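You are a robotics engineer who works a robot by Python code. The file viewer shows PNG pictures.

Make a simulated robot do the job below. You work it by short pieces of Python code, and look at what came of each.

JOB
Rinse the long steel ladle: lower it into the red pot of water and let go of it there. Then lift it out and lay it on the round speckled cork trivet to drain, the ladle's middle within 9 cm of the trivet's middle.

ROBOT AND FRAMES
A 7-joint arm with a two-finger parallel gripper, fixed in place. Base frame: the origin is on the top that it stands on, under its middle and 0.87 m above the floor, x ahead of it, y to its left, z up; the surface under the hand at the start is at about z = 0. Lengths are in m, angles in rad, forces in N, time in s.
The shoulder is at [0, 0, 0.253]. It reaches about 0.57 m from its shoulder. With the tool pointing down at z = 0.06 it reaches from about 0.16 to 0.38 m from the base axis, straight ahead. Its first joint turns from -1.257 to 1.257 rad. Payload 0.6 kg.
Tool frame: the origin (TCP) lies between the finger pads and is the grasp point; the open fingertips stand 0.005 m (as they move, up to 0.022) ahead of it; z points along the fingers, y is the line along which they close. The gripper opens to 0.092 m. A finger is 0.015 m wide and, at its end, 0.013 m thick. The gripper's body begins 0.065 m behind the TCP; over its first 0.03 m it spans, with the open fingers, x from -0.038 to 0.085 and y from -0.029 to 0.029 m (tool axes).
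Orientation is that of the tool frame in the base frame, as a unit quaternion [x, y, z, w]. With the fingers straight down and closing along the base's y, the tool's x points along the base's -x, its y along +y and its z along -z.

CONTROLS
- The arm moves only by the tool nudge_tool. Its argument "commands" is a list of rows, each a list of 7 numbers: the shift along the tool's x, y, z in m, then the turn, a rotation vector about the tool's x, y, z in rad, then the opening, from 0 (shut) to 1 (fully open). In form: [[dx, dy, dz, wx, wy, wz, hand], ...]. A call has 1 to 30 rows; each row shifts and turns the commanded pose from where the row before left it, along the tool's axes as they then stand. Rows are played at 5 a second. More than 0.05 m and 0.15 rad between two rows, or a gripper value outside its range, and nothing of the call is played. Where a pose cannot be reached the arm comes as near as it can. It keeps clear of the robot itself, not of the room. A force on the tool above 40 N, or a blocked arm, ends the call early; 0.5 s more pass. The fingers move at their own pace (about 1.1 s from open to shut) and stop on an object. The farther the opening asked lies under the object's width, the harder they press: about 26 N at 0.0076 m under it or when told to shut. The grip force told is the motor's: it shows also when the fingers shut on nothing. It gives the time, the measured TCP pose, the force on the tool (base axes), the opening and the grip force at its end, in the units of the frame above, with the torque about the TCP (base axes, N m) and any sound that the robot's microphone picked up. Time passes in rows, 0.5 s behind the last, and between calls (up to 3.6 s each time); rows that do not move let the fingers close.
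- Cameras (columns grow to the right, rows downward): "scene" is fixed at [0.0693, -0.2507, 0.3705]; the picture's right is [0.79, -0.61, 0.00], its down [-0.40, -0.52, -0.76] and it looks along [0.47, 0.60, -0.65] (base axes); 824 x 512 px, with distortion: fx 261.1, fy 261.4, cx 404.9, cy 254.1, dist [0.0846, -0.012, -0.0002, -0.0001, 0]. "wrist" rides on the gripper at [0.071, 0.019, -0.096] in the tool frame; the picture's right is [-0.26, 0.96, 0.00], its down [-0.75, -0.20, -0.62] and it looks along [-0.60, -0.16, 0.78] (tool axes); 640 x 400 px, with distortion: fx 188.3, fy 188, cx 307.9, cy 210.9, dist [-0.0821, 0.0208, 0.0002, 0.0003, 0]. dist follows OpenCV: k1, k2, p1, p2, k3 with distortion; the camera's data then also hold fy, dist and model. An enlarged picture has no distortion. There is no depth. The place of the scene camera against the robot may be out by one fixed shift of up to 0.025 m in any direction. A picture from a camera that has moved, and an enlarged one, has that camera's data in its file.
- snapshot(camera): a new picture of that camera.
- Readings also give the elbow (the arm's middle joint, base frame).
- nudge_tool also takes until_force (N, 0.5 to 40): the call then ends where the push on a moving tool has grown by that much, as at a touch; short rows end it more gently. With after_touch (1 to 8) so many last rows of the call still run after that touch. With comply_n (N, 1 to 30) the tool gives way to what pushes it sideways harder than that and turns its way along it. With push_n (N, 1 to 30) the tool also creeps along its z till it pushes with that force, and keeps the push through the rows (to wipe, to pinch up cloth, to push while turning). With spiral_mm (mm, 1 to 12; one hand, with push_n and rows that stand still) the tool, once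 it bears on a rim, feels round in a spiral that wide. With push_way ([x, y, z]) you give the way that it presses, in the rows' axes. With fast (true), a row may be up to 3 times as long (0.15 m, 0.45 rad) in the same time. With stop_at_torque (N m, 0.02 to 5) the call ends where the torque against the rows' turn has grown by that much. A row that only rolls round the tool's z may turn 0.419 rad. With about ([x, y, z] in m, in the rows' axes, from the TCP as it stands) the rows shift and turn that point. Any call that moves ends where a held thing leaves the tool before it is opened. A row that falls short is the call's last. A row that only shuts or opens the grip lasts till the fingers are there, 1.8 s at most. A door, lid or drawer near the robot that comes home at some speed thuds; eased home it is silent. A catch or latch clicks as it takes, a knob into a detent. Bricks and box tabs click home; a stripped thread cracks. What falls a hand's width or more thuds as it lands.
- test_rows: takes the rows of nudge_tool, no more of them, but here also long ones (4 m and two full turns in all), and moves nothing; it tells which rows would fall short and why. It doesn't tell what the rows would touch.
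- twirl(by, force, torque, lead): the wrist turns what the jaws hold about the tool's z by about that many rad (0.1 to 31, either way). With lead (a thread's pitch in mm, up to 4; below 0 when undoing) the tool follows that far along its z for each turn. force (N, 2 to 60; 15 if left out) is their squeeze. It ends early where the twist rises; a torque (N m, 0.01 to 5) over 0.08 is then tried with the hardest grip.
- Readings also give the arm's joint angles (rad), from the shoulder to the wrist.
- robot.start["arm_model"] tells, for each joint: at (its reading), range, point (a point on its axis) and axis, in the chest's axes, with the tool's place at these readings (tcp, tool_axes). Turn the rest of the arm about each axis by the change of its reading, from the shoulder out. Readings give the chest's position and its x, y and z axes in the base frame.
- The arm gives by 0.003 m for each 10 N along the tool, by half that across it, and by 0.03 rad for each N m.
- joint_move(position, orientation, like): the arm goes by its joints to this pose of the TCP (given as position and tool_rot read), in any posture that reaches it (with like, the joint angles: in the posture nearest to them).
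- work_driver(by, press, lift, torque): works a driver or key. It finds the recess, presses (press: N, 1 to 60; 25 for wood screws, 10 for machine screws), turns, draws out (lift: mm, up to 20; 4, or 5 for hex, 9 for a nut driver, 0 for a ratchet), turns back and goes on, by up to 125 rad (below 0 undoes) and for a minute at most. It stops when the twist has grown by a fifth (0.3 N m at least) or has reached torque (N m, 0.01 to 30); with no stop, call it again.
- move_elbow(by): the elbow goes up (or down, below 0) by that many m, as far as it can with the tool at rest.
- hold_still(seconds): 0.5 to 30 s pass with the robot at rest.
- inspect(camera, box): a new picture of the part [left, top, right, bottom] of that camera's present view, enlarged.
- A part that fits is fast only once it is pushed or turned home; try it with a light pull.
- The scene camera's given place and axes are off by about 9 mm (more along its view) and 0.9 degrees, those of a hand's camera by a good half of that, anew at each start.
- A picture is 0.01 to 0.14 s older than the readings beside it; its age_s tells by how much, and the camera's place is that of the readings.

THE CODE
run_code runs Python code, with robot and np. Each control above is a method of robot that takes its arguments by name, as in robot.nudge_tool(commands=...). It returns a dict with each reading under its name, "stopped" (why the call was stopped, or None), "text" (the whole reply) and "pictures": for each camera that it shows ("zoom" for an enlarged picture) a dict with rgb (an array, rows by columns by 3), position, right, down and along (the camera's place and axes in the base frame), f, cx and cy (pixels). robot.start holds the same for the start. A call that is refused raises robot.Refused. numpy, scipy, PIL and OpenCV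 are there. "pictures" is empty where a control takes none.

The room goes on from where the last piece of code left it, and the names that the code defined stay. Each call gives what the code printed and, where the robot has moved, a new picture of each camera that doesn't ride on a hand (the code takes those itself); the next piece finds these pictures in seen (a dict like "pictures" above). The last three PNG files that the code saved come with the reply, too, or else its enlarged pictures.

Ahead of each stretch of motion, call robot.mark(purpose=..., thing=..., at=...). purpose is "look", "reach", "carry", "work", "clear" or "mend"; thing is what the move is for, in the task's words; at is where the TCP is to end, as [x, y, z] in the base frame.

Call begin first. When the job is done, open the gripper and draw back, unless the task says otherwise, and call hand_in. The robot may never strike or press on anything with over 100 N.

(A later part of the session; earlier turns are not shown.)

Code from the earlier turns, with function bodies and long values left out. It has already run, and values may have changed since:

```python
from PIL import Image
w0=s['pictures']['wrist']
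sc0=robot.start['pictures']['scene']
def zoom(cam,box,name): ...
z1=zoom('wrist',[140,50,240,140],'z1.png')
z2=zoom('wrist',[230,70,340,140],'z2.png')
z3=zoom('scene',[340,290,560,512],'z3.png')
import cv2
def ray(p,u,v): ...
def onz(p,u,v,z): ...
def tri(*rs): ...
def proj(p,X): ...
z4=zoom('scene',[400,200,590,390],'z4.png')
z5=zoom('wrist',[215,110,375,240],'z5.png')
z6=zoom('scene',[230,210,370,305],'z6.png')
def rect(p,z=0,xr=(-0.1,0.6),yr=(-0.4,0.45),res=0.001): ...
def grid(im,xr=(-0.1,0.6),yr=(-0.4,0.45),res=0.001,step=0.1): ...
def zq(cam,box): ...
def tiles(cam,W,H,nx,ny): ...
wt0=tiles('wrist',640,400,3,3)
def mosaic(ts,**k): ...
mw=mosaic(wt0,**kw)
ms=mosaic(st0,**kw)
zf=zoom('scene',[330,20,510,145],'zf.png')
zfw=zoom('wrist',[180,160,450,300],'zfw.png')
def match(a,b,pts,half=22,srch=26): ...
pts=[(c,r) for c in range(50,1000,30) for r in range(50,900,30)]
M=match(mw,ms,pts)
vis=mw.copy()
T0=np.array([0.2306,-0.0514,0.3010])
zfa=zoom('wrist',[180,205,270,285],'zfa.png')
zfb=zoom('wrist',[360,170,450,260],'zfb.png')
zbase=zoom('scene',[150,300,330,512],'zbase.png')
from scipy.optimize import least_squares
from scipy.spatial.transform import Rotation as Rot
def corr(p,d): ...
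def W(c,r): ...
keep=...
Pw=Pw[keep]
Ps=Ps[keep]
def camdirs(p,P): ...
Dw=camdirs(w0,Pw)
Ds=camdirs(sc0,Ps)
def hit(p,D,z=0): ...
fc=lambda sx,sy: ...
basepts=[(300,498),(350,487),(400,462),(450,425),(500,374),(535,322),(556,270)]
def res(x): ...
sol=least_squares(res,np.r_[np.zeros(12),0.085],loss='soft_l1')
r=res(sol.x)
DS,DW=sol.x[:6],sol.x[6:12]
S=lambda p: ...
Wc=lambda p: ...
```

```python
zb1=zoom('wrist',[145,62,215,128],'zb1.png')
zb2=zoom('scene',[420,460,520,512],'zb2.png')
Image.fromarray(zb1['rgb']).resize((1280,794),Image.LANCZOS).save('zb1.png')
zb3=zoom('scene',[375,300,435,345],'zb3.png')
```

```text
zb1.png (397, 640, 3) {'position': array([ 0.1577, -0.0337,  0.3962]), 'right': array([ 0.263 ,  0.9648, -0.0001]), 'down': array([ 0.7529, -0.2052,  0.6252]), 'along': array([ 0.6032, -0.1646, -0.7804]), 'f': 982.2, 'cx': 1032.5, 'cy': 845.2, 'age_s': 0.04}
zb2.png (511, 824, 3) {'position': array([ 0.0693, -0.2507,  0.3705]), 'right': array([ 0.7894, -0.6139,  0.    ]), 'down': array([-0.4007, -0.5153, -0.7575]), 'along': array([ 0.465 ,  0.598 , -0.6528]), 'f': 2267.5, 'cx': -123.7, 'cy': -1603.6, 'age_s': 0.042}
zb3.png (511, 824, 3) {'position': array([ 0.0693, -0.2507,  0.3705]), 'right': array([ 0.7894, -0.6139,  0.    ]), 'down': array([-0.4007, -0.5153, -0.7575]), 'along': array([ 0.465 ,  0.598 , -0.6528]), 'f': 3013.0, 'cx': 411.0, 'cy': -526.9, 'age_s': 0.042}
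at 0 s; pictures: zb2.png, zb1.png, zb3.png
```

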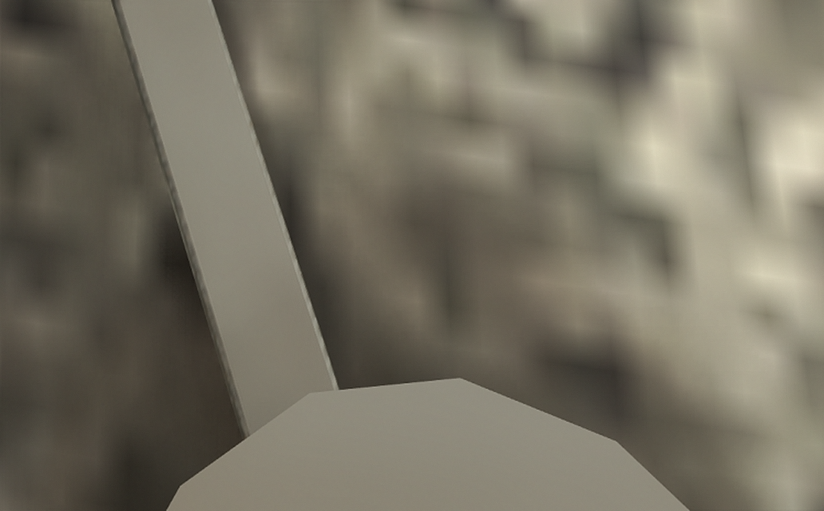

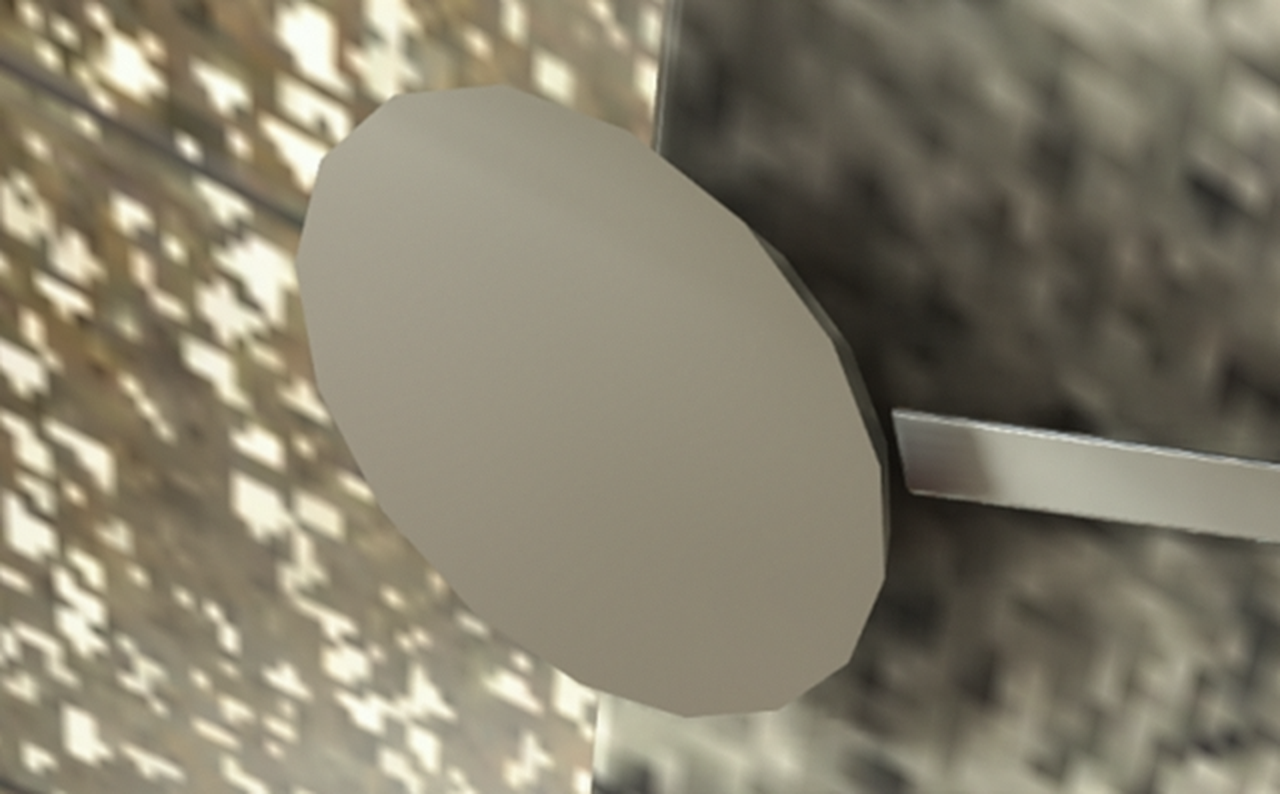

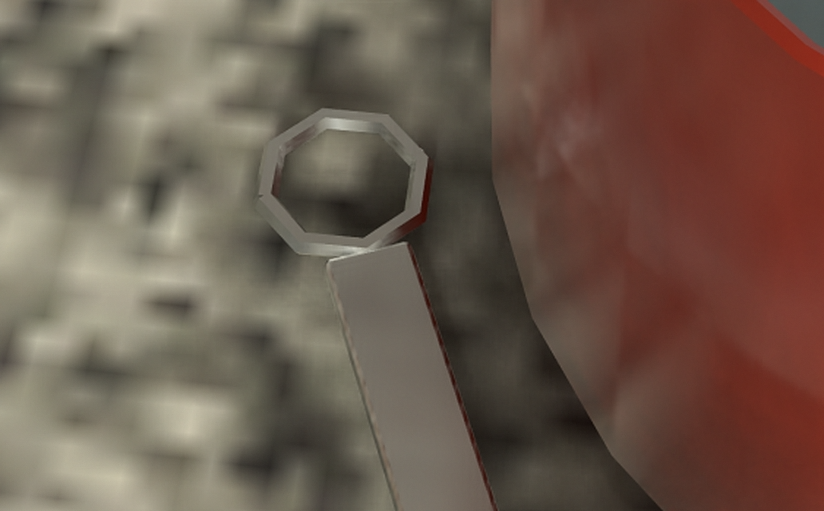

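```python
for a,b in [((180,486),(834,347)),((309,393),(881,467)),((461,378),(884,580)),((617,441),(848,662))]:
    print(tri(ray(S(zb2),*a),ray(Wc(zb1),b[0]/2-.25,b[1]/2-.25)))
print('ring',tri(ray(Wc(z2),501,243),ray(S(zb3),344,178)))
bv=[(748,226),(834,347),(881,467),(884,580),(848,662),(780,708),(688,716),(320,392),(297,266),(323,160),(395,96),(505,85),(628,133)]
for z in (0.035,0.04,0.045):
    P=np.array([onz(Wc(zb1),u/2,v/2,z) for u,v in bv])
    f=least_squares(lambda c:np.hypot(P[:,0]-c[0],P[:,1]-c[1])-c[2],[.13,-.25,.04]);print(z,f.x,f.fun.std())
def fitcirc(obs,x0):
    def rr(c):
        o=[]
        for p,pts in obs:
            P=np.array([onz(p,u,v,c[2]) for u,v in pts]); o+=list(np.hypot(P[:,0]-c[0],P[:,1]-c[1])-c[3])
        return np.array(o)
    f=least_squares(rr,x0); return f.x,f.fun.std()
rim_s=[(198,162),(212,123),(250,88),(320,64),(400,63),(480,86),(560,133),(605,190),(617,240),(603,285),(560,320),(480,342),(420,342),(340,322),(270,283),(215,222)]
rim_w=[(174,230),(190,165),(240,116),(310,91),(380,96),(450,135),(490,190),(499,250),(475,312),(420,354),(340,370),(260,354),(200,304)]
print('rim',fitcirc([(S(z4),rim_s),(Wc(z5),rim_w)],[.33,-.1,.1,.1]))
wat_s=[(215,203),(250,170),(300,150),(360,145),(420,158),(480,187),(530,232),(556,280)]
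wat_w=[(203,185),(215,235),(250,278),(300,303),(350,310),(400,299),(445,267),(472,225),(480,185)]
print('water',fitcirc([(S(z4),wat_s),(Wc(z5),wat_w)],[.33,-.1,.03,.1]))
bot_s=[(222,215),(260,185),(320,171),(380,175),(440,196),(500,240),(540,290)]
bot_w=[(350,294),(400,281),(430,262),(460,222),(473,185)]
print('bottom',fitcirc([(S(z4),bot_s),(Wc(z5),bot_w)],[.33,-.1,.03,.1]))
tr_s=[(117,295),(135,243),(175,195),(240,145),(320,107),(400,85),(470,78),(540,83),(600,100),(650,133),(673,175),(674,225),(650,280),(600,333),(520,383),(420,420),(330,432),(240,425),(170,397),(125,347)]
for z in (0.008,0.01,0.012,0.015):
    P=np.array([onz(S(z6),u,v,z) for u,v in tr_s])
    f=least_squares(lambda c:np.hypot(P[:,0]-c[0],P[:,1]-c[1])-c[2],[.16,.22,.1]);print('trivet',z,f.x,f.fun.std())
tb=[(245,444),(335,451),(435,438),(527,404),(604,354),(657,297),(680,238)]
P=np.array([onz(S(z6),u,v,0) for u,v in tb])
f=least_squares(lambda c:np.hypot(P[:,0]-c[0],P[:,1]-c[1])-c[2],[.16,.22,.1]);print('trivet base',f.x,f.fun.std())
Pw_=W(M[:,0],M[:,1]);Ps_=W(M[:,2],M[:,3]);k=np.hypot(Pw_[:,0]-.165,Pw_[:,1]-.22)<0.075
for a,b in zip(Pw_[k],Ps_[k]):
    print(tri(ray(Wc(w0),*proj(w0,a)[0]),ray(S(sc0),*proj(sc0,b)[0])))
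```

```text
(array([ 0.134 , -0.2196,  0.0285]), [0.0004222736035566031, 0.00042227360355666474])
(array([ 0.1498, -0.2227,  0.0285]), [0.0001238875533999875, 0.0001238875533999496])
(array([ 0.1635, -0.2319,  0.0288]), [0.00015671509556525808, 0.00015671509556531606])
(array([ 0.1725, -0.2455,  0.0287]), [2.096010782678129e-05, 2.0960107826767578e-05])
ring (array([ 0.2294, -0.0295,  0.0128]), [0.00022737767937419526, 0.0002273776793742509])
0.035 [ 0.1343 -0.2575  0.0412] 0.00012320545392742515
0.04 [ 0.1346 -0.2543  0.0406] 0.00012148069426963741
0.045 [ 0.1349 -0.2511  0.04  ] 0.00011975593461197205
rim (array([ 0.3331, -0.0923,  0.1088,  0.0983]), np.float64(0.0006931301058624945))
water (array([ 0.3315, -0.0918,  0.0452,  0.0953]), np.float64(0.0006111455049971321))
bottom (array([ 0.3273, -0.0942,  0.0241,  0.098 ]), np.float64(0.0008491376896915892))
trivet 0.008 [0.1691 0.2165 0.0998] 0.0003311933713792124
trivet 0.01 [0.1686 0.2139 0.0992] 0.00032926209911155315
trivet 0.012 [0.1681 0.2113 0.0987] 0.00032733082684388435
trivet 0.015 [0.1674 0.2074 0.0978] 0.00032443391844240465
trivet base [0.1686 0.2144 0.0996] 0.00021983372977280068
(array([0.2077, 0.2603, 0.0121]), [4.722805803433249e-05, 4.722805803426803e-05])
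(array([0.2077, 0.2317, 0.0121]), [4.625849941869256e-05, 4.625849941875551e-05])
(array([0.179 , 0.2316, 0.0122]), [5.97237394346519e-07, 5.972373942771895e-07])
(array([0.2076, 0.203 , 0.0122]), [7.954737938318888e-05, 7.954737938314028e-05])
(array([0.179 , 0.2031, 0.012 ]), [3.79688950469612e-05, 3.79688950468693e-05])
(array([0.2077, 0.1745, 0.0119]), [6.731851663172637e-05, 6.731851663175987e-05])
(array([0.1789, 0.1743, 0.0123]), [7.550849054344192e-05, 7.550849054344146e-05])
(array([0.1789, 0.1458, 0.012 ]), [6.584089139891587e-05, 6.584089139888998e-05])
at 0 s; pictures: none, as the robot has not moved
```

```python
zh1=zoom('scene',[450,315,545,385],'zh1.png')
zh2=zoom('wrist',[215,130,275,185],'zh2.png')
zj=zoom('scene',[90,90,330,260],'zj.png')
print('knuckle L',tri(ray(S(zf),139,96),ray(Wc(zfb),395,238))[0]-T0)
print('knuckle R',tri(ray(S(zf),589,143),ray(Wc(zfa),189,293))[0]-T0)
print('pad top L',tri(ray(S(zf),167,124),ray(Wc(zfb),293,238))[0]-T0)
def fitc2(obs,c):
    def rr(q):
        o=[]
        for p,pts in obs:
            P=np.array([onz(p,u,v,q[0]) for u,v in pts]); o+=list(np.hypot(P[:,0]-c[0],P[:,1]-c[1])-q[1])
        return np.array(o)
    f=least_squares(rr,[.02,.09]); return f.x,f.fun.std()
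print(fitc2([(S(z4),bot_s),(Wc(z5),bot_w)],(0.333,-0.0923)))
print(fitc2([(S(z4),wat_s),(Wc(z5),wat_w)],(0.333,-0.0923)))
```

```text
zh1.png (511, 824, 3) {'position': array([ 0.0693, -0.2507,  0.3705]), 'right': array([ 0.7894, -0.6139,  0.    ]), 'down': array([-0.4007, -0.5153, -0.7575]), 'along': array([ 0.465 ,  0.598 , -0.6528]), 'f': 1941.9, 'cx': -260.1, 'cy': -440.9, 'age_s': 0.042}
zh2.png (397, 640, 3) {'position': array([ 0.1577, -0.0337,  0.3962]), 'right': array([ 0.263 ,  0.9648, -0.0001]), 'down': array([ 0.7529, -0.2052,  0.6252]), 'along': array([ 0.6032, -0.1646, -0.7804]), 'f': 1293.2, 'cx': 763.6, 'cy': 575.7, 'age_s': 0.04}
zj.png (511, 824, 3) {'position': array([ 0.0693, -0.2507,  0.3705]), 'right': array([ 0.7894, -0.6139,  0.    ]), 'down': array([-0.4007, -0.5153, -0.7575]), 'along': array([ 0.465 ,  0.598 , -0.6528]), 'f': 813.0, 'cx': 975.8, 'cy': 492.7, 'age_s': 0.042}
knuckle L [-0.009   0.0557  0.034 ]
knuckle R [-0.0085 -0.0555  0.0341]
pad top L [-0.0082  0.0476  0.0305]
(array([0.0213, 0.0957]), np.float64(0.001746219592583597))
(array([0.0439, 0.0956]), np.float64(0.0009282911910998767))
at 0 s; pictures: zh1.png, zh2.png, zj.png
```

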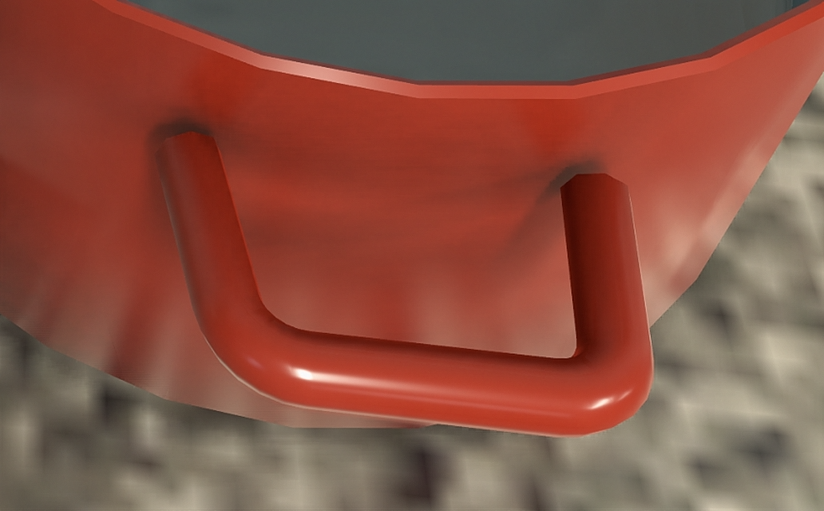

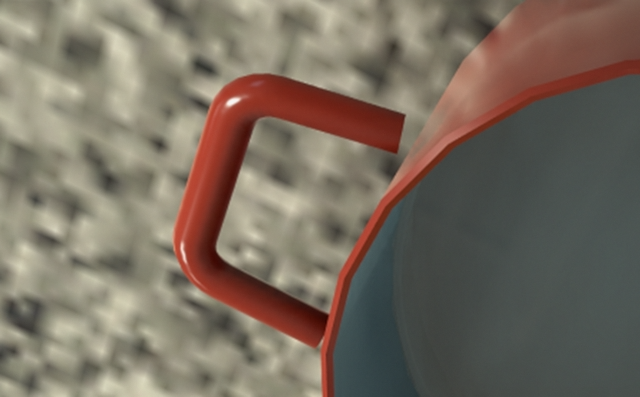

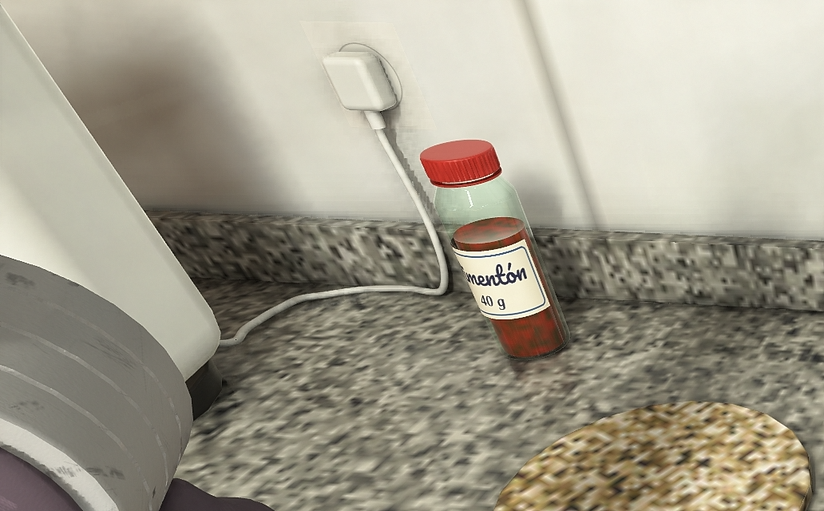

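```python
print('pot handle corners',tri(ray(S(zh1),255,345),ray(Wc(zh2),243,100)),tri(ray(S(zh1),605,388),ray(Wc(zh2),196,258)))
print('jar front',onz(S(zj),538,360,0),'appliance foot',onz(S(zj),215,400,0),'backsplash',onz(S(zj),600,300,0),onz(S(zj),820,310,0))
am=robot.start['arm_model']
q_at=np.array(am['at']);QR=np.array(am['range']);PT=np.array(am['point']);AX=np.array(am['axis']);AX/=np.linalg.norm(AX,axis=1)[:,None]
CH=np.array([0,0,0.253])
def fk(q,full=False):
    R=np.eye(3);t=np.zeros(3);pts=[]
    for i in range(7):
        pts.append(R@PT[i]+t+CH)
        Ri=Rot.from_rotvec(AX[i]*(q[i]-q_at[i])).as_matrix()
        t=R@(PT[i]-Ri@PT[i])+t;R=R@Ri
    p=R@np.array(am['tcp'])+t+CH;Rt=R@np.array(am['tool_axes']).T
    return (p,Rt,np.array(pts)) if full else (p,Rt)
def ik(p,R,q0):
    def rr(q):
        a,b=fk(q);return np.r_[(a-p)*100,Rot.from_matrix(b@R.T).as_rotvec()*20,(q-q0)*0.03]
    f=least_squares(rr,np.clip(q0,QR[:,0]+1e-3,QR[:,1]-1e-3),bounds=(QR[:,0],QR[:,1]))
    return f.x,np.linalg.norm(f.fun[:3])/100,np.linalg.norm(f.fun[3:6])/20
Z=np.array([0,0,1.])
def toolR(az,lean,sg=-1):
    # az: heading of ladle (bowl->ring); lean>0: top of the gripper leans to the bowl side
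    u=np.array([np.cos(az),np.sin(az),0])
    z=-Z*np.cos(lean)+u*np.sin(lean); x=sg*(u*np.cos(lean)+Z*np.sin(lean))
    return np.stack([x,np.cross(z,x),z],1)
B0=np.array([0.1339,-0.2615,0]);az0=np.arctan2(0.232,0.0955);u0=np.array([np.cos(az0),np.sin(az0),0])
POT=np.array([0.333,-0.0923,0]);TRV=np.array([0.1683,0.2125,0.012])
D=np.radians
for sg in (-1,1):
    q=q_at
    for nm,p,R in [('pick',B0+0.1*u0+[0,0,.026],toolR(az0,0,sg)),('pick-15',B0+0.1*u0+[0,0,.026],toolR(az0,D(-15),sg)),('above',POT+0.03*u0+[0,0,.21],toolR(az0,D(15),sg)),('pot15',POT+0.03*u0+[0,0,.085],toolR(az0,D(15),sg)),('pot28',POT+0.03*u0+[0,0,.085],toolR(az0,D(28),sg)),('triv',TRV+0.05*u0+[0,0,.026],toolR(az0,D(-15),sg))]:
        q,e1,e2=ik(p,R,q);print(sg,nm,p,q,round(e1,4),round(e2,3))
```

```text
pot handle corners (array([ 0.2219, -0.1697,  0.0964]), [0.0003070829571887466, 0.00030708295718878014]) (array([ 0.2547, -0.2021,  0.0941]), [0.00038988536319373244, 0.0003898853631936692])
jar front [0.1565 0.4444 0.    ] appliance foot [-0.0558  0.5398  0.    ] backsplash [0.2315 0.5166 0.    ] [0.3794 0.374  0.    ]
-1 pick [ 0.172 -0.169  0.026] [ 0.5467  0.7803 -0.3285  1.986  -0.2481  0.3916 -1.8684] 0.0 0.0
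-1 pick-15 [ 0.172 -0.169  0.026] [ 0.2917  0.7824 -0.3223  2.0707  0.0357  0.28   -1.7112] 0.0 0.0
-1 above [ 0.3444 -0.0646  0.21  ] [ 0.4497  0.8305  0.3572  0.7646  0.0934  1.5305 -1.4832] 0.0 0.0
-1 pot15 [ 0.3444 -0.0646  0.085 ] [ 0.4986  0.9955  0.3445  1.1435  0.0496  1.0079 -1.5316] 0.0 0.0
-1 pot28 [ 0.3444 -0.0646  0.085 ] [ 0.7089  1.0765  0.4974  1.1491 -0.1006  1.0005 -1.5464] 0.0 0.0
-1 triv [0.1873 0.2587 0.038 ] [-1.0094  1.3147  0.0619  0.719   0.4539  1.3459 -0.5787] 0.0 0.0
1 pick [ 0.172 -0.169  0.026] [ 0.7711  0.7524 -0.0079  1.9894 -0.0059  0.3997  1.1866] 0.0 0.0
1 pick-15 [ 0.172 -0.169  0.026] [0.5297 0.7569 0.0045 2.0671 0.2726 0.2712 1.3551] 0.0 0.0
1 above [ 0.3444 -0.0646  0.21  ] [0.4371 0.8326 0.3596 0.7549 0.184  1.5344 1.581 ] 0.0 0.0
1 pot15 [ 0.3444 -0.0646  0.085 ] [0.5127 1.0015 0.3919 1.1409 0.1254 1.0068 1.5566] 0.0 0.0
1 pot28 [ 0.3444 -0.0646  0.085 ] [ 0.723   1.0825  0.5449  1.1509 -0.0232  1.0014  1.5409] 0.0 0.0
1 triv [0.1873 0.2587 0.038 ] [-1.0121  1.3228  0.0689  0.7031  0.4934  1.3507  2.5291] 0.0 0.0
at 0 s; pictures: none, as the robot has not moved
```

```python
from scipy.spatial.transform import Slerp
from scipy.interpolate import PchipInterpolator
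last=robot.start
def pose(r=None):
    r=r or last
    return np.array(r['position'],float),Rot.from_quat(r['tool_rot']).as_matrix()
def plan(wps,g0,p0=None,R0=None,v=0.03,w=0.12,ease=(1,1)):
    # wps: list of (p,R,g); returns poses along a smooth path
    if p0 is None: p0,R0=pose()
    P=np.array([p0]+[a[0] for a in wps]);Rs=Rot.from_matrix(np.array([R0]+[a[1] for a in wps]));G=np.array([g0]+[a[2] for a in wps])
    seg=[max(np.linalg.norm(P[i+1]-P[i])/v,(Rs[i].inv()*Rs[i+1]).magnitude()/w,1e-3) for i in range(len(P)-1)]
    T=np.r_[0,np.cumsum(seg)]
    ramp=[0.3,0.65]
    a=ramp if ease[0] else [];b=ramp[::-1] if ease[1] else []
    n=max(int(np.ceil(T[-1]-sum(a)-sum(b))),0 if a or b else 1)
    sp=np.array(a+[1]*n+b,float);ts=np.minimum(np.cumsum(sp)/sp.sum()*T[-1],T[-1])
    Pi=PchipInterpolator(T,P)(ts)
    rv=(Rs[0].inv()*Rs).as_rotvec();Ri=(Rs[0]*Rot.from_rotvec(PchipInterpolator(T,rv)(ts))).as_matrix()
    return [(p0,R0,g0)]+list(zip(Pi,Ri,np.interp(ts,T,G)))
def rows(ps):
    return [[float(x) for x in np.r_[a[1].T@(b[0]-a[0]),Rot.from_matrix(a[1].T@b[1]).as_rotvec(),b[2]]] for a,b in zip(ps[:-1],ps[1:])]
def go(rw,**k):
    global last
    last=robot.nudge_tool(commands=rw,**k);print(last['text']);return last
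SG=0.095
Rg=toolR(az0,D(-15))
H=B0+SG*u0+[0,0,0.016]
G=H-0.010*Rg[:,2]
pre=np.r_[G[:2],0.125]
g_in=0.034/0.092
ps=plan([(pre,Rg,g_in)],1.0)
rw=rows(ps);print(len(rw),robot.test_rows(commands=rw)['text'])
robot.mark(purpose='reach',thing='long steel ladle',at=[float(x) for x in G])
go(rw)
w1=robot.snapshot(camera='wrist')['pictures']['wrist']
Image.fromarray(w1['rgb']).resize((1280,800),Image.LANCZOS).save('w1.png')
print(pre,Rot.from_matrix(Rg).as_quat())
```

```text
13 every row is in reach
time: 3.1
position: [0.1689, -0.1717, 0.1241]
tool_rot: [-0.55, 0.825, -0.073, -0.109]
wrist_force: [-0.1, 0.4, -0.2]
moment: [0.01, -0.02, 0.03]
gripper_width: 0.0356
finger_force: 0.0
joint angles: [-0.339, 0.689, -1.316, 2.065, -0.552, 0.653, -1.653]
elbow: [0.1267, 0.0193, 0.3963]
joints allow a turn about the tool's z of: [4.712, -1.396]
chest position: [0.0005, 0.0001, 0.2531]
chest axes: [[1.0, 0.0, 0.0], [0.0, 1.0, 0.0], [0.0, 0.0, 1.0]]
[ 0.171  -0.1713  0.125 ] [-0.5517  0.8237 -0.0726 -0.1084]
at 3 s; pictures: scene, w1.png
```

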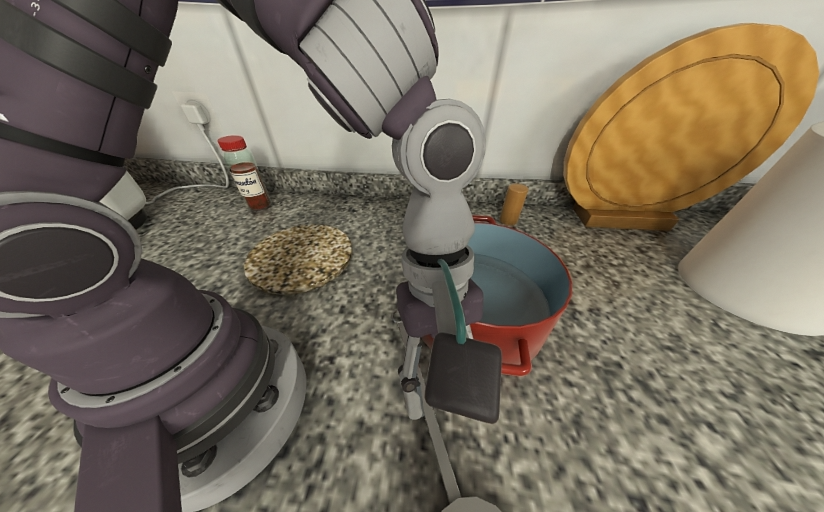

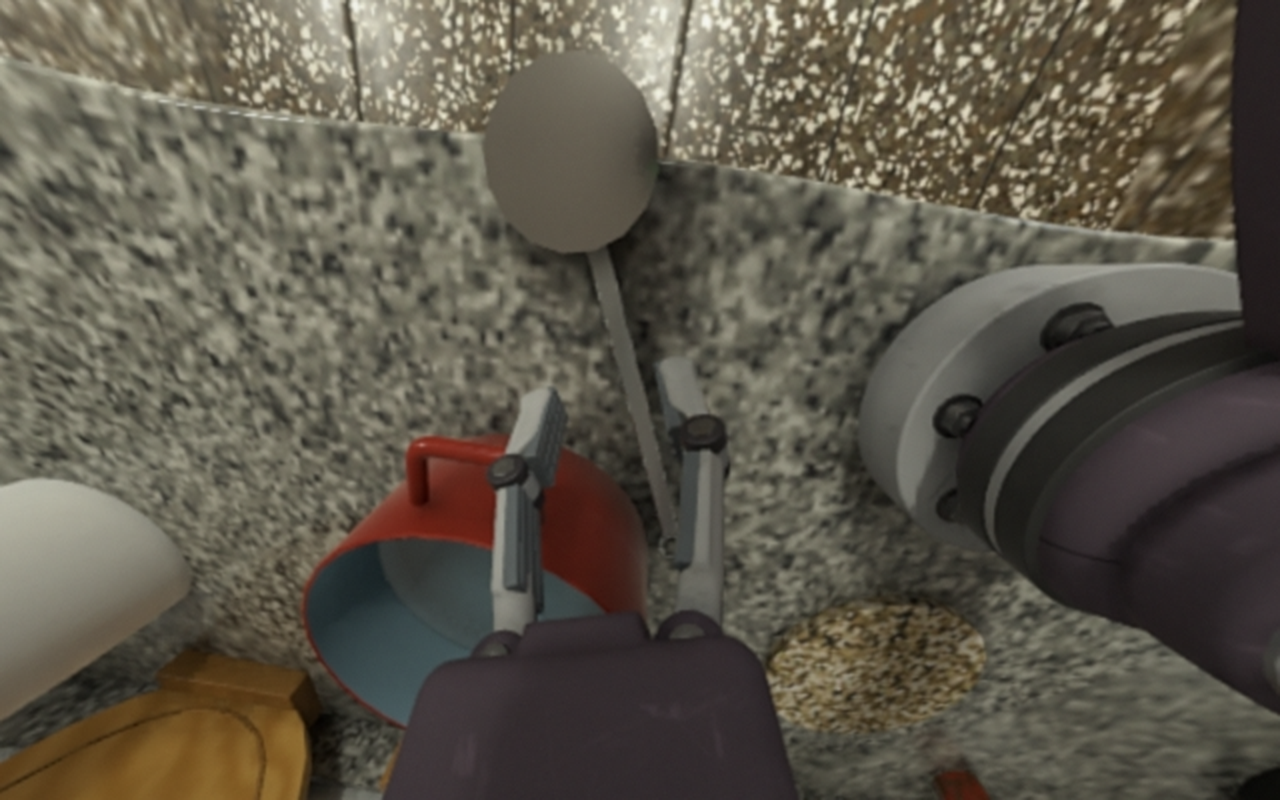

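```python
y1=zoom('wrist',[230,15,350,150],'y1.png')
y2=zoom('wrist',[270,120,370,290],'y2.png')
Image.fromarray(y2['rgb']).resize((1280,794),Image.LANCZOS).save('y2.png')
wt1=tiles('wrist',640,400,3,3)
print(w1['position'],w1['along'],fk(np.array(last['joint angles'])))
kw=dict(xr=(-0.1,0.8),yr=(-0.5,0.5))
m0=mosaic([Wc(t) for t in wt0],**kw);m1=mosaic([Wc(t) for t in wt1],**kw)
M1=match(m0,m1,pts,srch=12)
vis=m1.copy()
for c,r,c2,r2,mx in M1: cv2.line(vis,(int(c),int(r)),(int(c+5*(c2-c)),int(r+5*(r2-r))),(255,0,0),2)
Image.fromarray(vis).save('r1.png')
print(np.median(M1[:,2:4]-M1[:,:2],0))
```

```text
y1.png (397, 640, 3) {'position': array([ 0.1345, -0.2049,  0.2336]), 'right': array([-0.7934,  0.6048, -0.0691]), 'down': array([0.5309, 0.7429, 0.4077]), 'along': array([ 0.2979,  0.2868, -0.9105]), 'f': 495.2, 'cx': 371.5, 'cy': 558.5, 'age_s': 0.038}
y2.png (397, 640, 3) {'position': array([ 0.1345, -0.2049,  0.2336]), 'right': array([-0.7934,  0.6048, -0.0691]), 'down': array([0.5309, 0.7429, 0.4077]), 'along': array([ 0.2979,  0.2868, -0.9105]), 'f': 428.3, 'cx': 291.4, 'cy': 212.5, 'age_s': 0.038}
[ 0.1345 -0.2049  0.2336] [ 0.2979  0.2868 -0.9105] (array([ 0.1691, -0.1709,  0.1239]), array([[-0.3698, -0.9238, -0.0994],
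       [-0.8923,  0.383 , -0.2389],
       [ 0.2588,  0.0004, -0.9659]]))
[-1.5564  3.362 ]
at 3 s; pictures: y1.png, y2.png, r1.png
```

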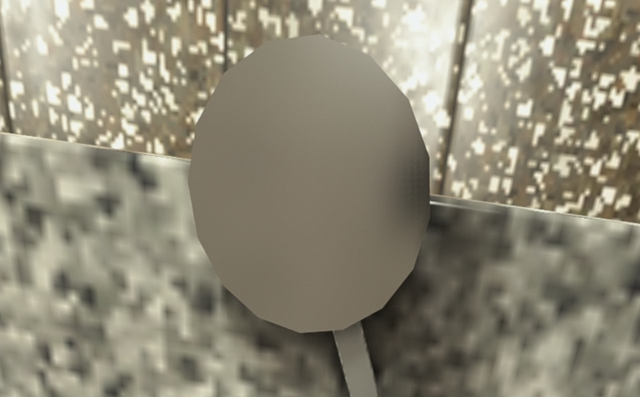

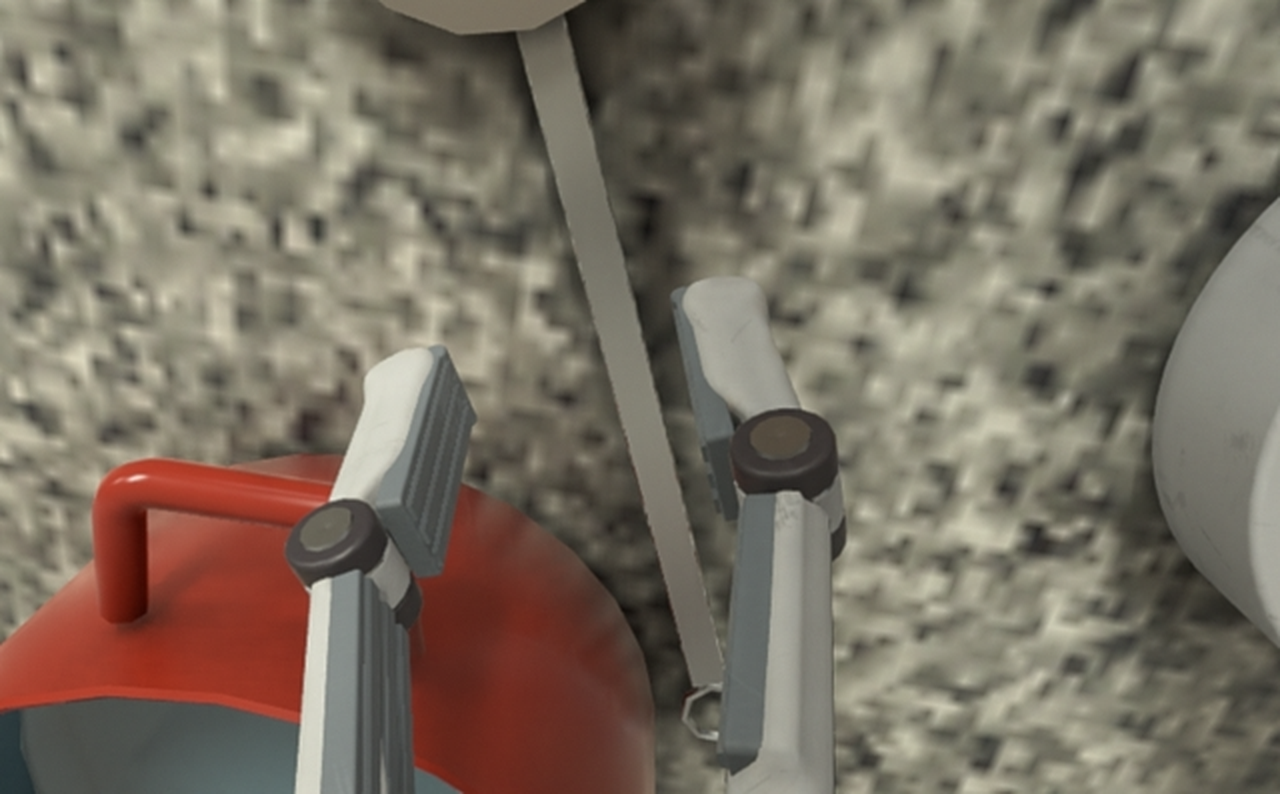

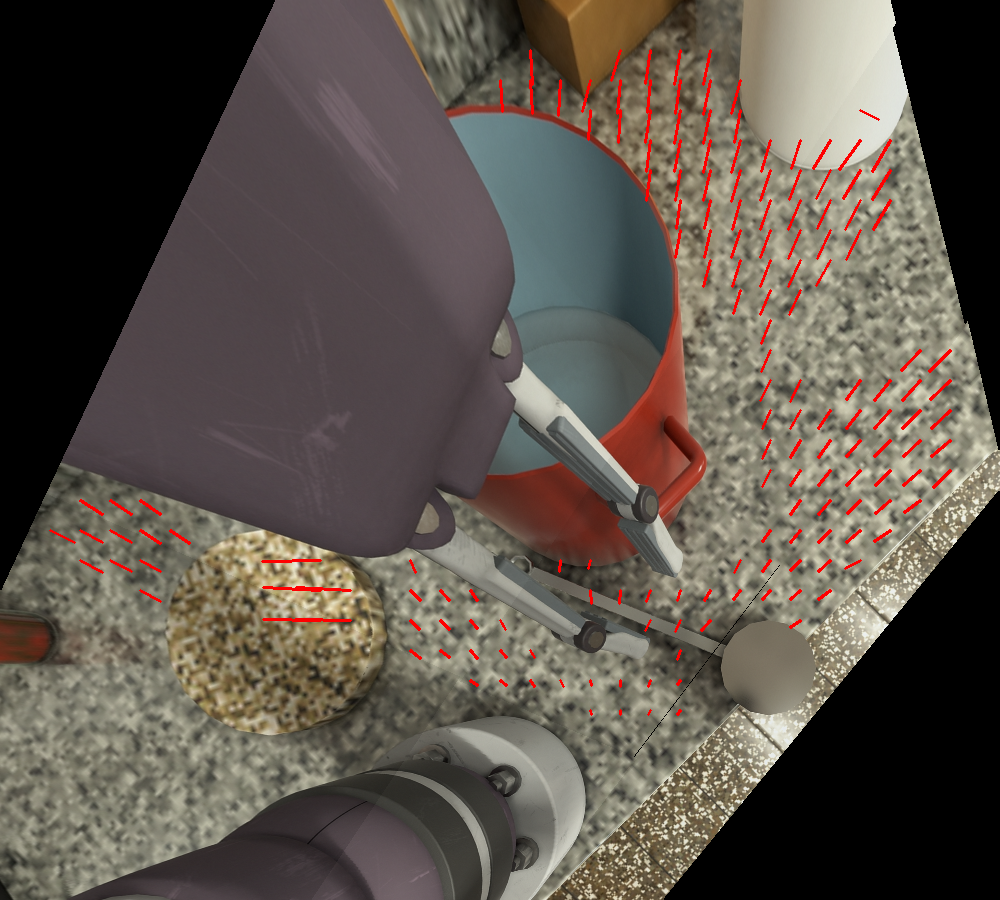

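```python
A0=W(M1[:,0],M1[:,1]);A1=W(M1[:,2],M1[:,3])
k1=(np.hypot(A0[:,0]-.165,A0[:,1]-.22)>0.125)&~((M1[:,0]>760)&(M1[:,1]<150))
E0=camdirs(Wc(w0),A0[k1]);E1=camdirs(Wc(w1),A1[k1])
def res2(x):
    dw=x[6:12];e=x[13:19]
    return np.r_[res(x[:13]),((hit(corr(w0,dw),E0)-hit(corr(corr(w1,dw),e),E1))[:,:2]/0.003).ravel(),e[:3]/0.0008,e[3:]/0.002]
sol2=least_squares(res2,np.r_[sol.x,np.zeros(6)],loss='soft_l1');print(sol2.x,np.std(sol2.fun))
DS,DW=sol2.x[:6],sol2.x[6:12];e1=sol2.x[13:19]
W1=lambda p:corr(Wc(p),e1)
print('ring',tri(ray(Wc(z2),501,243),ray(S(zb3),344,178)))
print('handle end',tri(ray(Wc(z2),465,256),ray(S(zb3),408,243),ray(W1(y2),691/2,686/2)))
print('bowl vert',tri(ray(S(zb2),461,378),ray(Wc(zb1),442,290),ray(W1(y1),302,333)))
n0=np.array([u0[1],-u0[0],0])
Lp=[(517,32),(556,180),(593,320),(630,460),(668,600),(691,686)];Rp=[(565,16),(604,180),(637,320),(670,460),(703,600)]
for z in (0.012,0.016,0.02):
    for pts_ in (Lp,Rp):
        P=np.array([onz(W1(y2),u/2-.25,v/2-.25,z) for u,v in pts_])-B0
        print(z,P@u0,P@n0)
bv1=[(302,333),(346,329),(385,306),(415,266),(430,212),(428,154),(408,99),(372,56),(323,34),(271,38),(225,68),(196,118),(188,177),(198,234),(224,283),(261,317)]
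P=np.array([onz(W1(y1),u,v,.028) for u,v in bv1]);f=least_squares(lambda c:np.hypot(P[:,0]-c[0],P[:,1]-c[1])-c[2],[.13,-.25,.04]);print(f.x,f.fun.std())
print('rim',fitcirc([(S(z4),rim_s),(Wc(z5),rim_w)],[.33,-.1,.1,.1]))
print('pot handle corners',tri(ray(S(zh1),255,345),ray(Wc(zh2),243,100)))
print('tcp lateral',(pose()[0]-B0)@n0)
sc1=seen['scene'];p1,R1=pose()
zg=zoom('scene',[340,230,560,440],'zg.png')
```

```text
[ 0.0012 -0.003   0.0337 -0.0013 -0.0025  0.008   0.0048 -0.0035  0.0018
  0.0001 -0.0034  0.0003  0.0843 -0.0007  0.0007 -0.0016 -0.0011 -0.0004
  0.0001] 0.24277916085119697
ring (array([ 0.2291, -0.0291,  0.0128]), [0.0002779746896460954, 0.00027797468964607463])
handle end (array([ 0.2298, -0.0424,  0.0128]), [0.0003375425537889666, 0.00027120240145773507, 0.00030432454438083546])
bowl vert (array([ 0.1625, -0.231 ,  0.0292]), [0.0005214103309024241, 0.0005666334988938123, 0.0010141591639181518])
0.012 [0.0412 0.0761 0.1135 0.1563 0.2056 0.2398] [0.0046 0.0049 0.0051 0.0055 0.0055 0.0057]
0.012 [0.0409 0.0791 0.1163 0.1588 0.2079] [-0.0073 -0.0068 -0.0063 -0.0056 -0.0049]
0.016 [0.0414 0.0756 0.1124 0.1543 0.2028 0.2364] [0.004  0.0043 0.0046 0.0049 0.005  0.0051]
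0.016 [0.0411 0.0786 0.1151 0.1569 0.205 ] [-0.0076 -0.0071 -0.0066 -0.006  -0.0053]
0.02 [0.0416 0.0751 0.1112 0.1524 0.2    0.233 ] [0.0035 0.0038 0.004  0.0043 0.0044 0.0046]
0.02 [0.0413 0.078  0.1139 0.1549 0.2022] [-0.0079 -0.0075 -0.007  -0.0064 -0.0057]
[ 0.1325 -0.261   0.0422] 0.0003505120956529074
rim (array([ 0.3327, -0.0922,  0.1088,  0.0983]), np.float64(0.0007144138443625549))
pot handle corners (array([ 0.2213, -0.1695,  0.0964]), [0.0002834345209713959, 0.0002834345209714193])
tcp lateral -0.0018171532728176126
zg.png (511, 824, 3) {'position': array([ 0.0694, -0.2507,  0.3705]), 'right': array([ 0.7895, -0.6137,  0.    ]), 'down': array([-0.4006, -0.5154, -0.7575]), 'along': array([ 0.4649,  0.5981, -0.6528]), 'f': 658.0, 'cx': 303.0, 'cy': 60.3, 'age_s': 0.04}
at 3 s; pictures: zg.png
```

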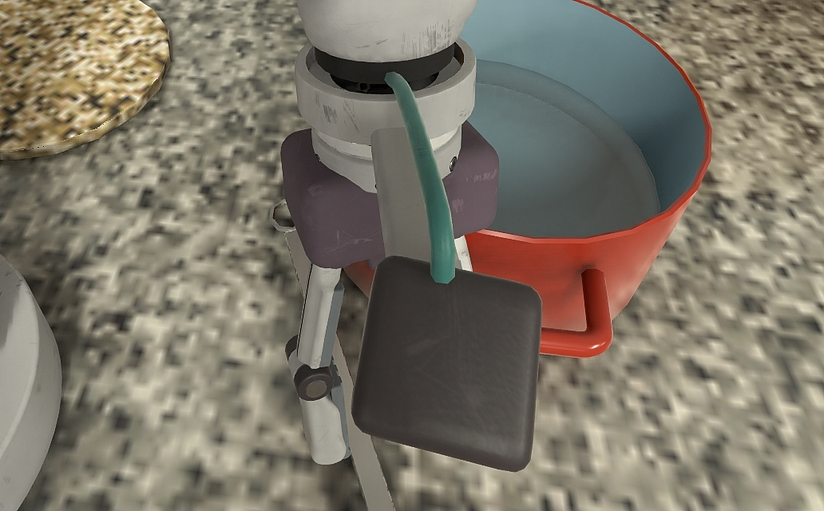

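```python
G=B0+0.093*u0-0.0012*n0+[0,0,0.0275]
rw=rows(plan([(G,R1,g_in)],g_in,v=0.022))
print(len(rw),robot.test_rows(commands=rw)['text'])
robot.mark(purpose='reach',thing='long steel ladle',at=[float(x) for x in G])
go(rw);print(G)
def wsnap(name='w.png'):
    p=robot.snapshot(camera='wrist')['pictures']['wrist']
    Image.fromarray(p['rgb']).resize((1280,800),Image.LANCZOS).save(name);return p
w2=wsnap()
y3=zoom('wrist',[240,130,380,270],'y3.png')
```

```text
7 every row is in reach
time: 5.0
position: [0.1682, -0.1752, 0.0284]
tool_rot: [-0.55, 0.825, -0.073, -0.109]
wrist_force: [0.1, 0.8, -0.5]
moment: [0.03, 0.0, 0.01]
gripper_width: 0.0356
finger_force: 0.1
joint angles: [-0.101, 1.042, -0.988, 2.051, -0.564, 0.244, -1.546]
elbow: [0.17, -0.0006, 0.3385]
joints allow a turn about the tool's z of: [4.712, -1.571]
chest position: [0.0005, 0.0001, 0.2531]
chest axes: [[1.0, 0.0, 0.0], [0.0, 1.0, 0.0], [0.0, 0.0, 1.0]]
[ 0.1682 -0.175   0.0275]
y3.png (397, 640, 3) {'position': array([ 0.1333, -0.2096,  0.1377]), 'right': array([-0.795 ,  0.6026, -0.0705]), 'down': array([0.5285, 0.745 , 0.407 ]), 'along': array([ 0.2977,  0.2862, -0.9107]), 'f': 520.6, 'cx': 314.0, 'cy': 230.0, 'age_s': 0.047}
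at 5 s; pictures: scene, w.png, y3.png
```

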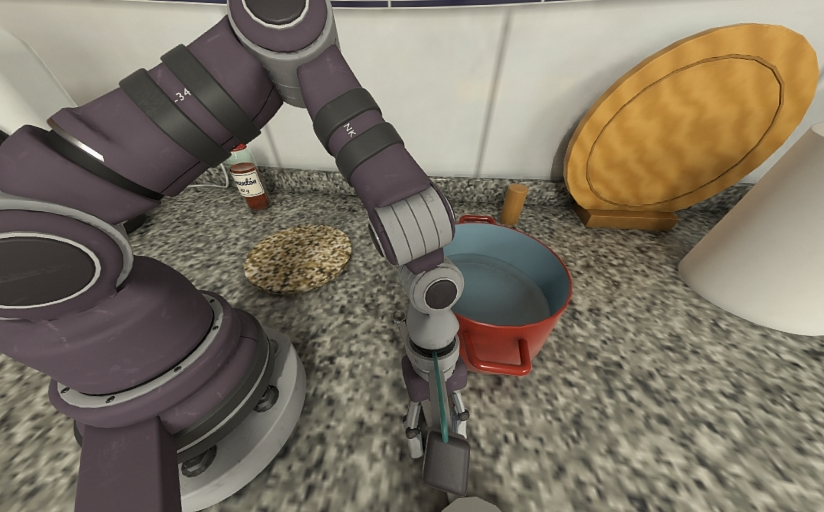

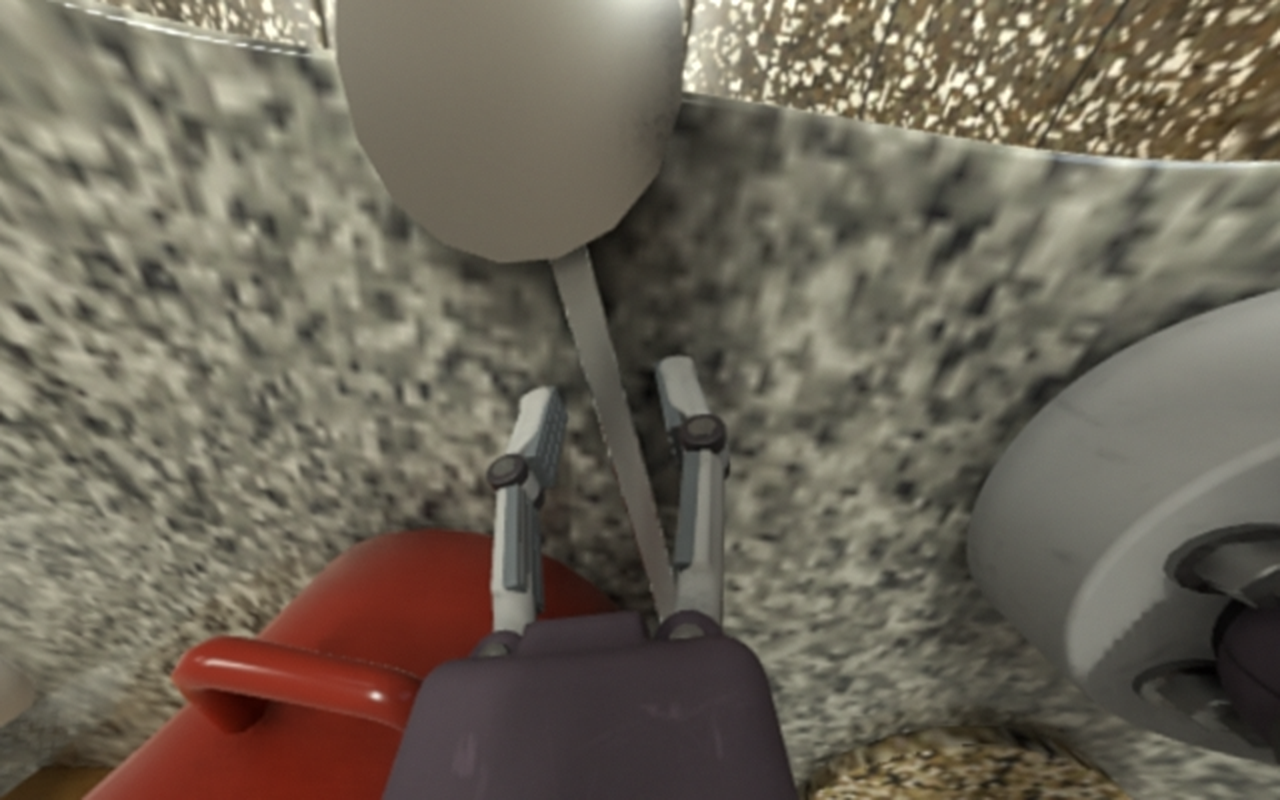

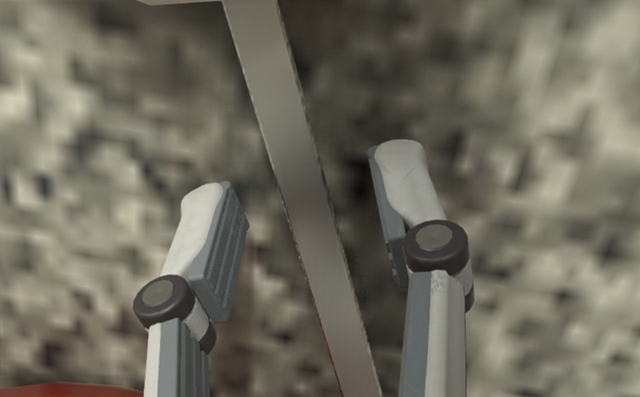

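```python
Lp=[(222,3),(253,100),(284,200),(314,300),(342,392)];Rp=[(277,3),(303,100),(330,200),(356,300),(381,392)]
for z in (0.012,0.016,0.02):
    a=np.array([onz(Wc(y3),u,v,z) for u,v in Lp])-B0;b=np.array([onz(Wc(y3),u,v,z) for u,v in Rp])-B0
    print(z,a@u0,'width',a@n0-b@n0,'mid',(a@n0+b@n0)/2)
p2,R2=pose()
print(proj(Wc(y3),[p2+R2@[0.0075,s*0.0178,0.0205] for s in (-1,1)]))
```

```text
0.012 [0.0402 0.0618 0.0875 0.1176 0.1502] width [0.0117 0.0114 0.0113 0.0112 0.0113] mid [-0.0027 -0.0028 -0.0029 -0.0028 -0.0028]
0.016 [0.0404 0.0613 0.0861 0.1152 0.1468] width [0.0113 0.011  0.0109 0.0109 0.011 ] mid [-0.0034 -0.0036 -0.0037 -0.0035 -0.0035]
0.02 [0.0406 0.0608 0.0848 0.1129 0.1435] width [0.0109 0.0107 0.0106 0.0105 0.0106] mid [-0.0042 -0.0043 -0.0044 -0.0042 -0.0043]
[[224.6543 183.6264]
 [361.8449 151.8474]]
at 5 s; pictures: none, as the robot has not moved
```

```python
def strip(p,z,s0=0.03,s1=0.2,B=B0,u=u0,half=0.016,res=0.0001):
    n=np.array([u[1],-u[0],0]);ss=np.arange(s0,s1,0.0005);ll=np.arange(-half,half,res)
    P=(B+[0,0,z])[None,None]+ss[:,None,None]*u+ll[None,:,None]*n
    uv=proj(p,P.reshape(-1,3)).reshape(len(ss),len(ll),2).astype(np.float32)
    return cv2.remap(p['rgb'],uv[...,0],uv[...,1],cv2.INTER_CUBIC)
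ims=[strip(p,0.016) for p in (Wc(y3),W1(y2),S(z3),Wc(z2),Wc(z1))]
Image.fromarray(np.hstack(ims)).resize((1600,680)).save('st.png')
for im in ims[:3]:
    g=im.astype(float).mean(2)[80:200]
    e=np.abs(np.gradient(g,axis=1)).mean(0)
    a=np.argmax(e[:150]);b=150+np.argmax(e[150:]);print(a,b,(b-a)*0.1)
```

```text
69 179 11.0
91 205 11.4
95 205 11.0
at 5 s; pictures: st.png
```

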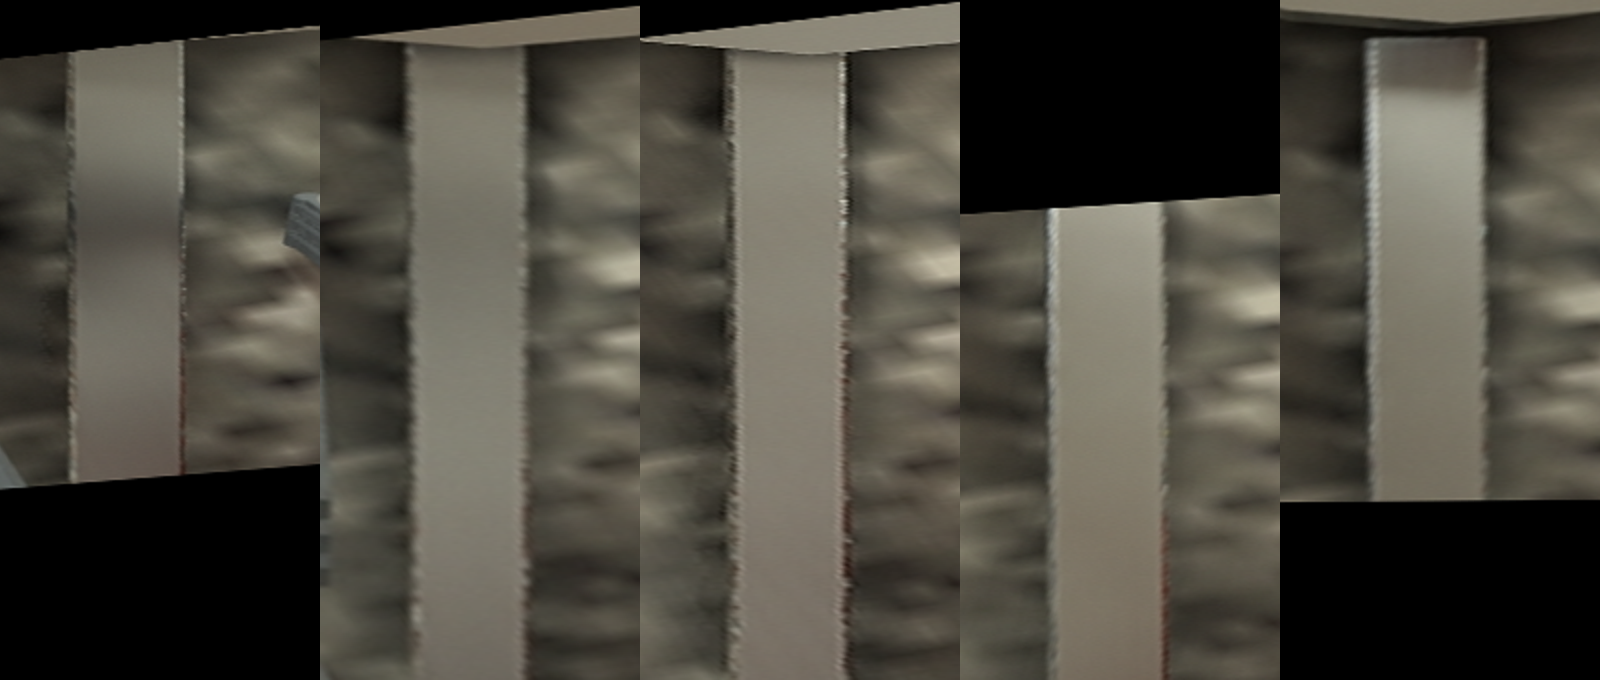

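```python
robot.mark(purpose='reach',thing='long steel ladle',at=[0.168,-0.175,0.0265])
d=R2.T@(np.array([0,0,-0.002])-0.0005*n0)
go([[*map(float,d),0,0,0,0.25],[0,0,0,0,0,0,0],[0,0,0,0,0,0,0],[0,0,0,0,0,0,0]])
w3=wsnap()
y4=zoom('wrist',[240,130,380,270],'y4.png')
y4b=zoom('wrist',[150,0,370,140],'y4b.png')
p3,R3=pose()
```

```text
time: 6.5
position: [0.1696, -0.1739, 0.0266]
tool_rot: [-0.55, 0.824, -0.074, -0.109]
wrist_force: [-0.1, 0.0, 0.1]
mean force: [-0.11, 0.25, 0.17]
moment: [-0.01, 0.04, -0.01]
gripper_width: 0.012
finger_force: 25.4
joint angles: [-0.098, 1.052, -0.981, 2.047, -0.562, 0.236, -1.541]
elbow: [0.1718, -0.0026, 0.336]
joints allow a turn about the tool's z of: [4.712, -1.571]
chest position: [0.0005, 0.0001, 0.2531]
chest axes: [[1.0, 0.0, 0.0], [0.0, 1.0, 0.0], [0.0, 0.0, 1.0]]
y4.png (397, 640, 3) {'position': array([ 0.1326, -0.2094,  0.1354]), 'right': array([-0.7951,  0.6027, -0.0683]), 'down': array([0.5289, 0.744 , 0.4082]), 'along': array([ 0.2968,  0.2885, -0.9103]), 'f': 520.6, 'cx': 314.0, 'cy': 230.0, 'age_s': 0.046}
y4b.png (397, 640, 3) {'position': array([ 0.1326, -0.2094,  0.1354]), 'right': array([-0.7951,  0.6027, -0.0683]), 'down': array([0.5289, 0.744 , 0.4082]), 'along': array([ 0.2968,  0.2885, -0.9103]), 'f': 475.0, 'cx': 451.6, 'cy': 578.8, 'age_s': 0.046}
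at 7 s; pictures: scene, w.png, y4.png, y4b.png
```

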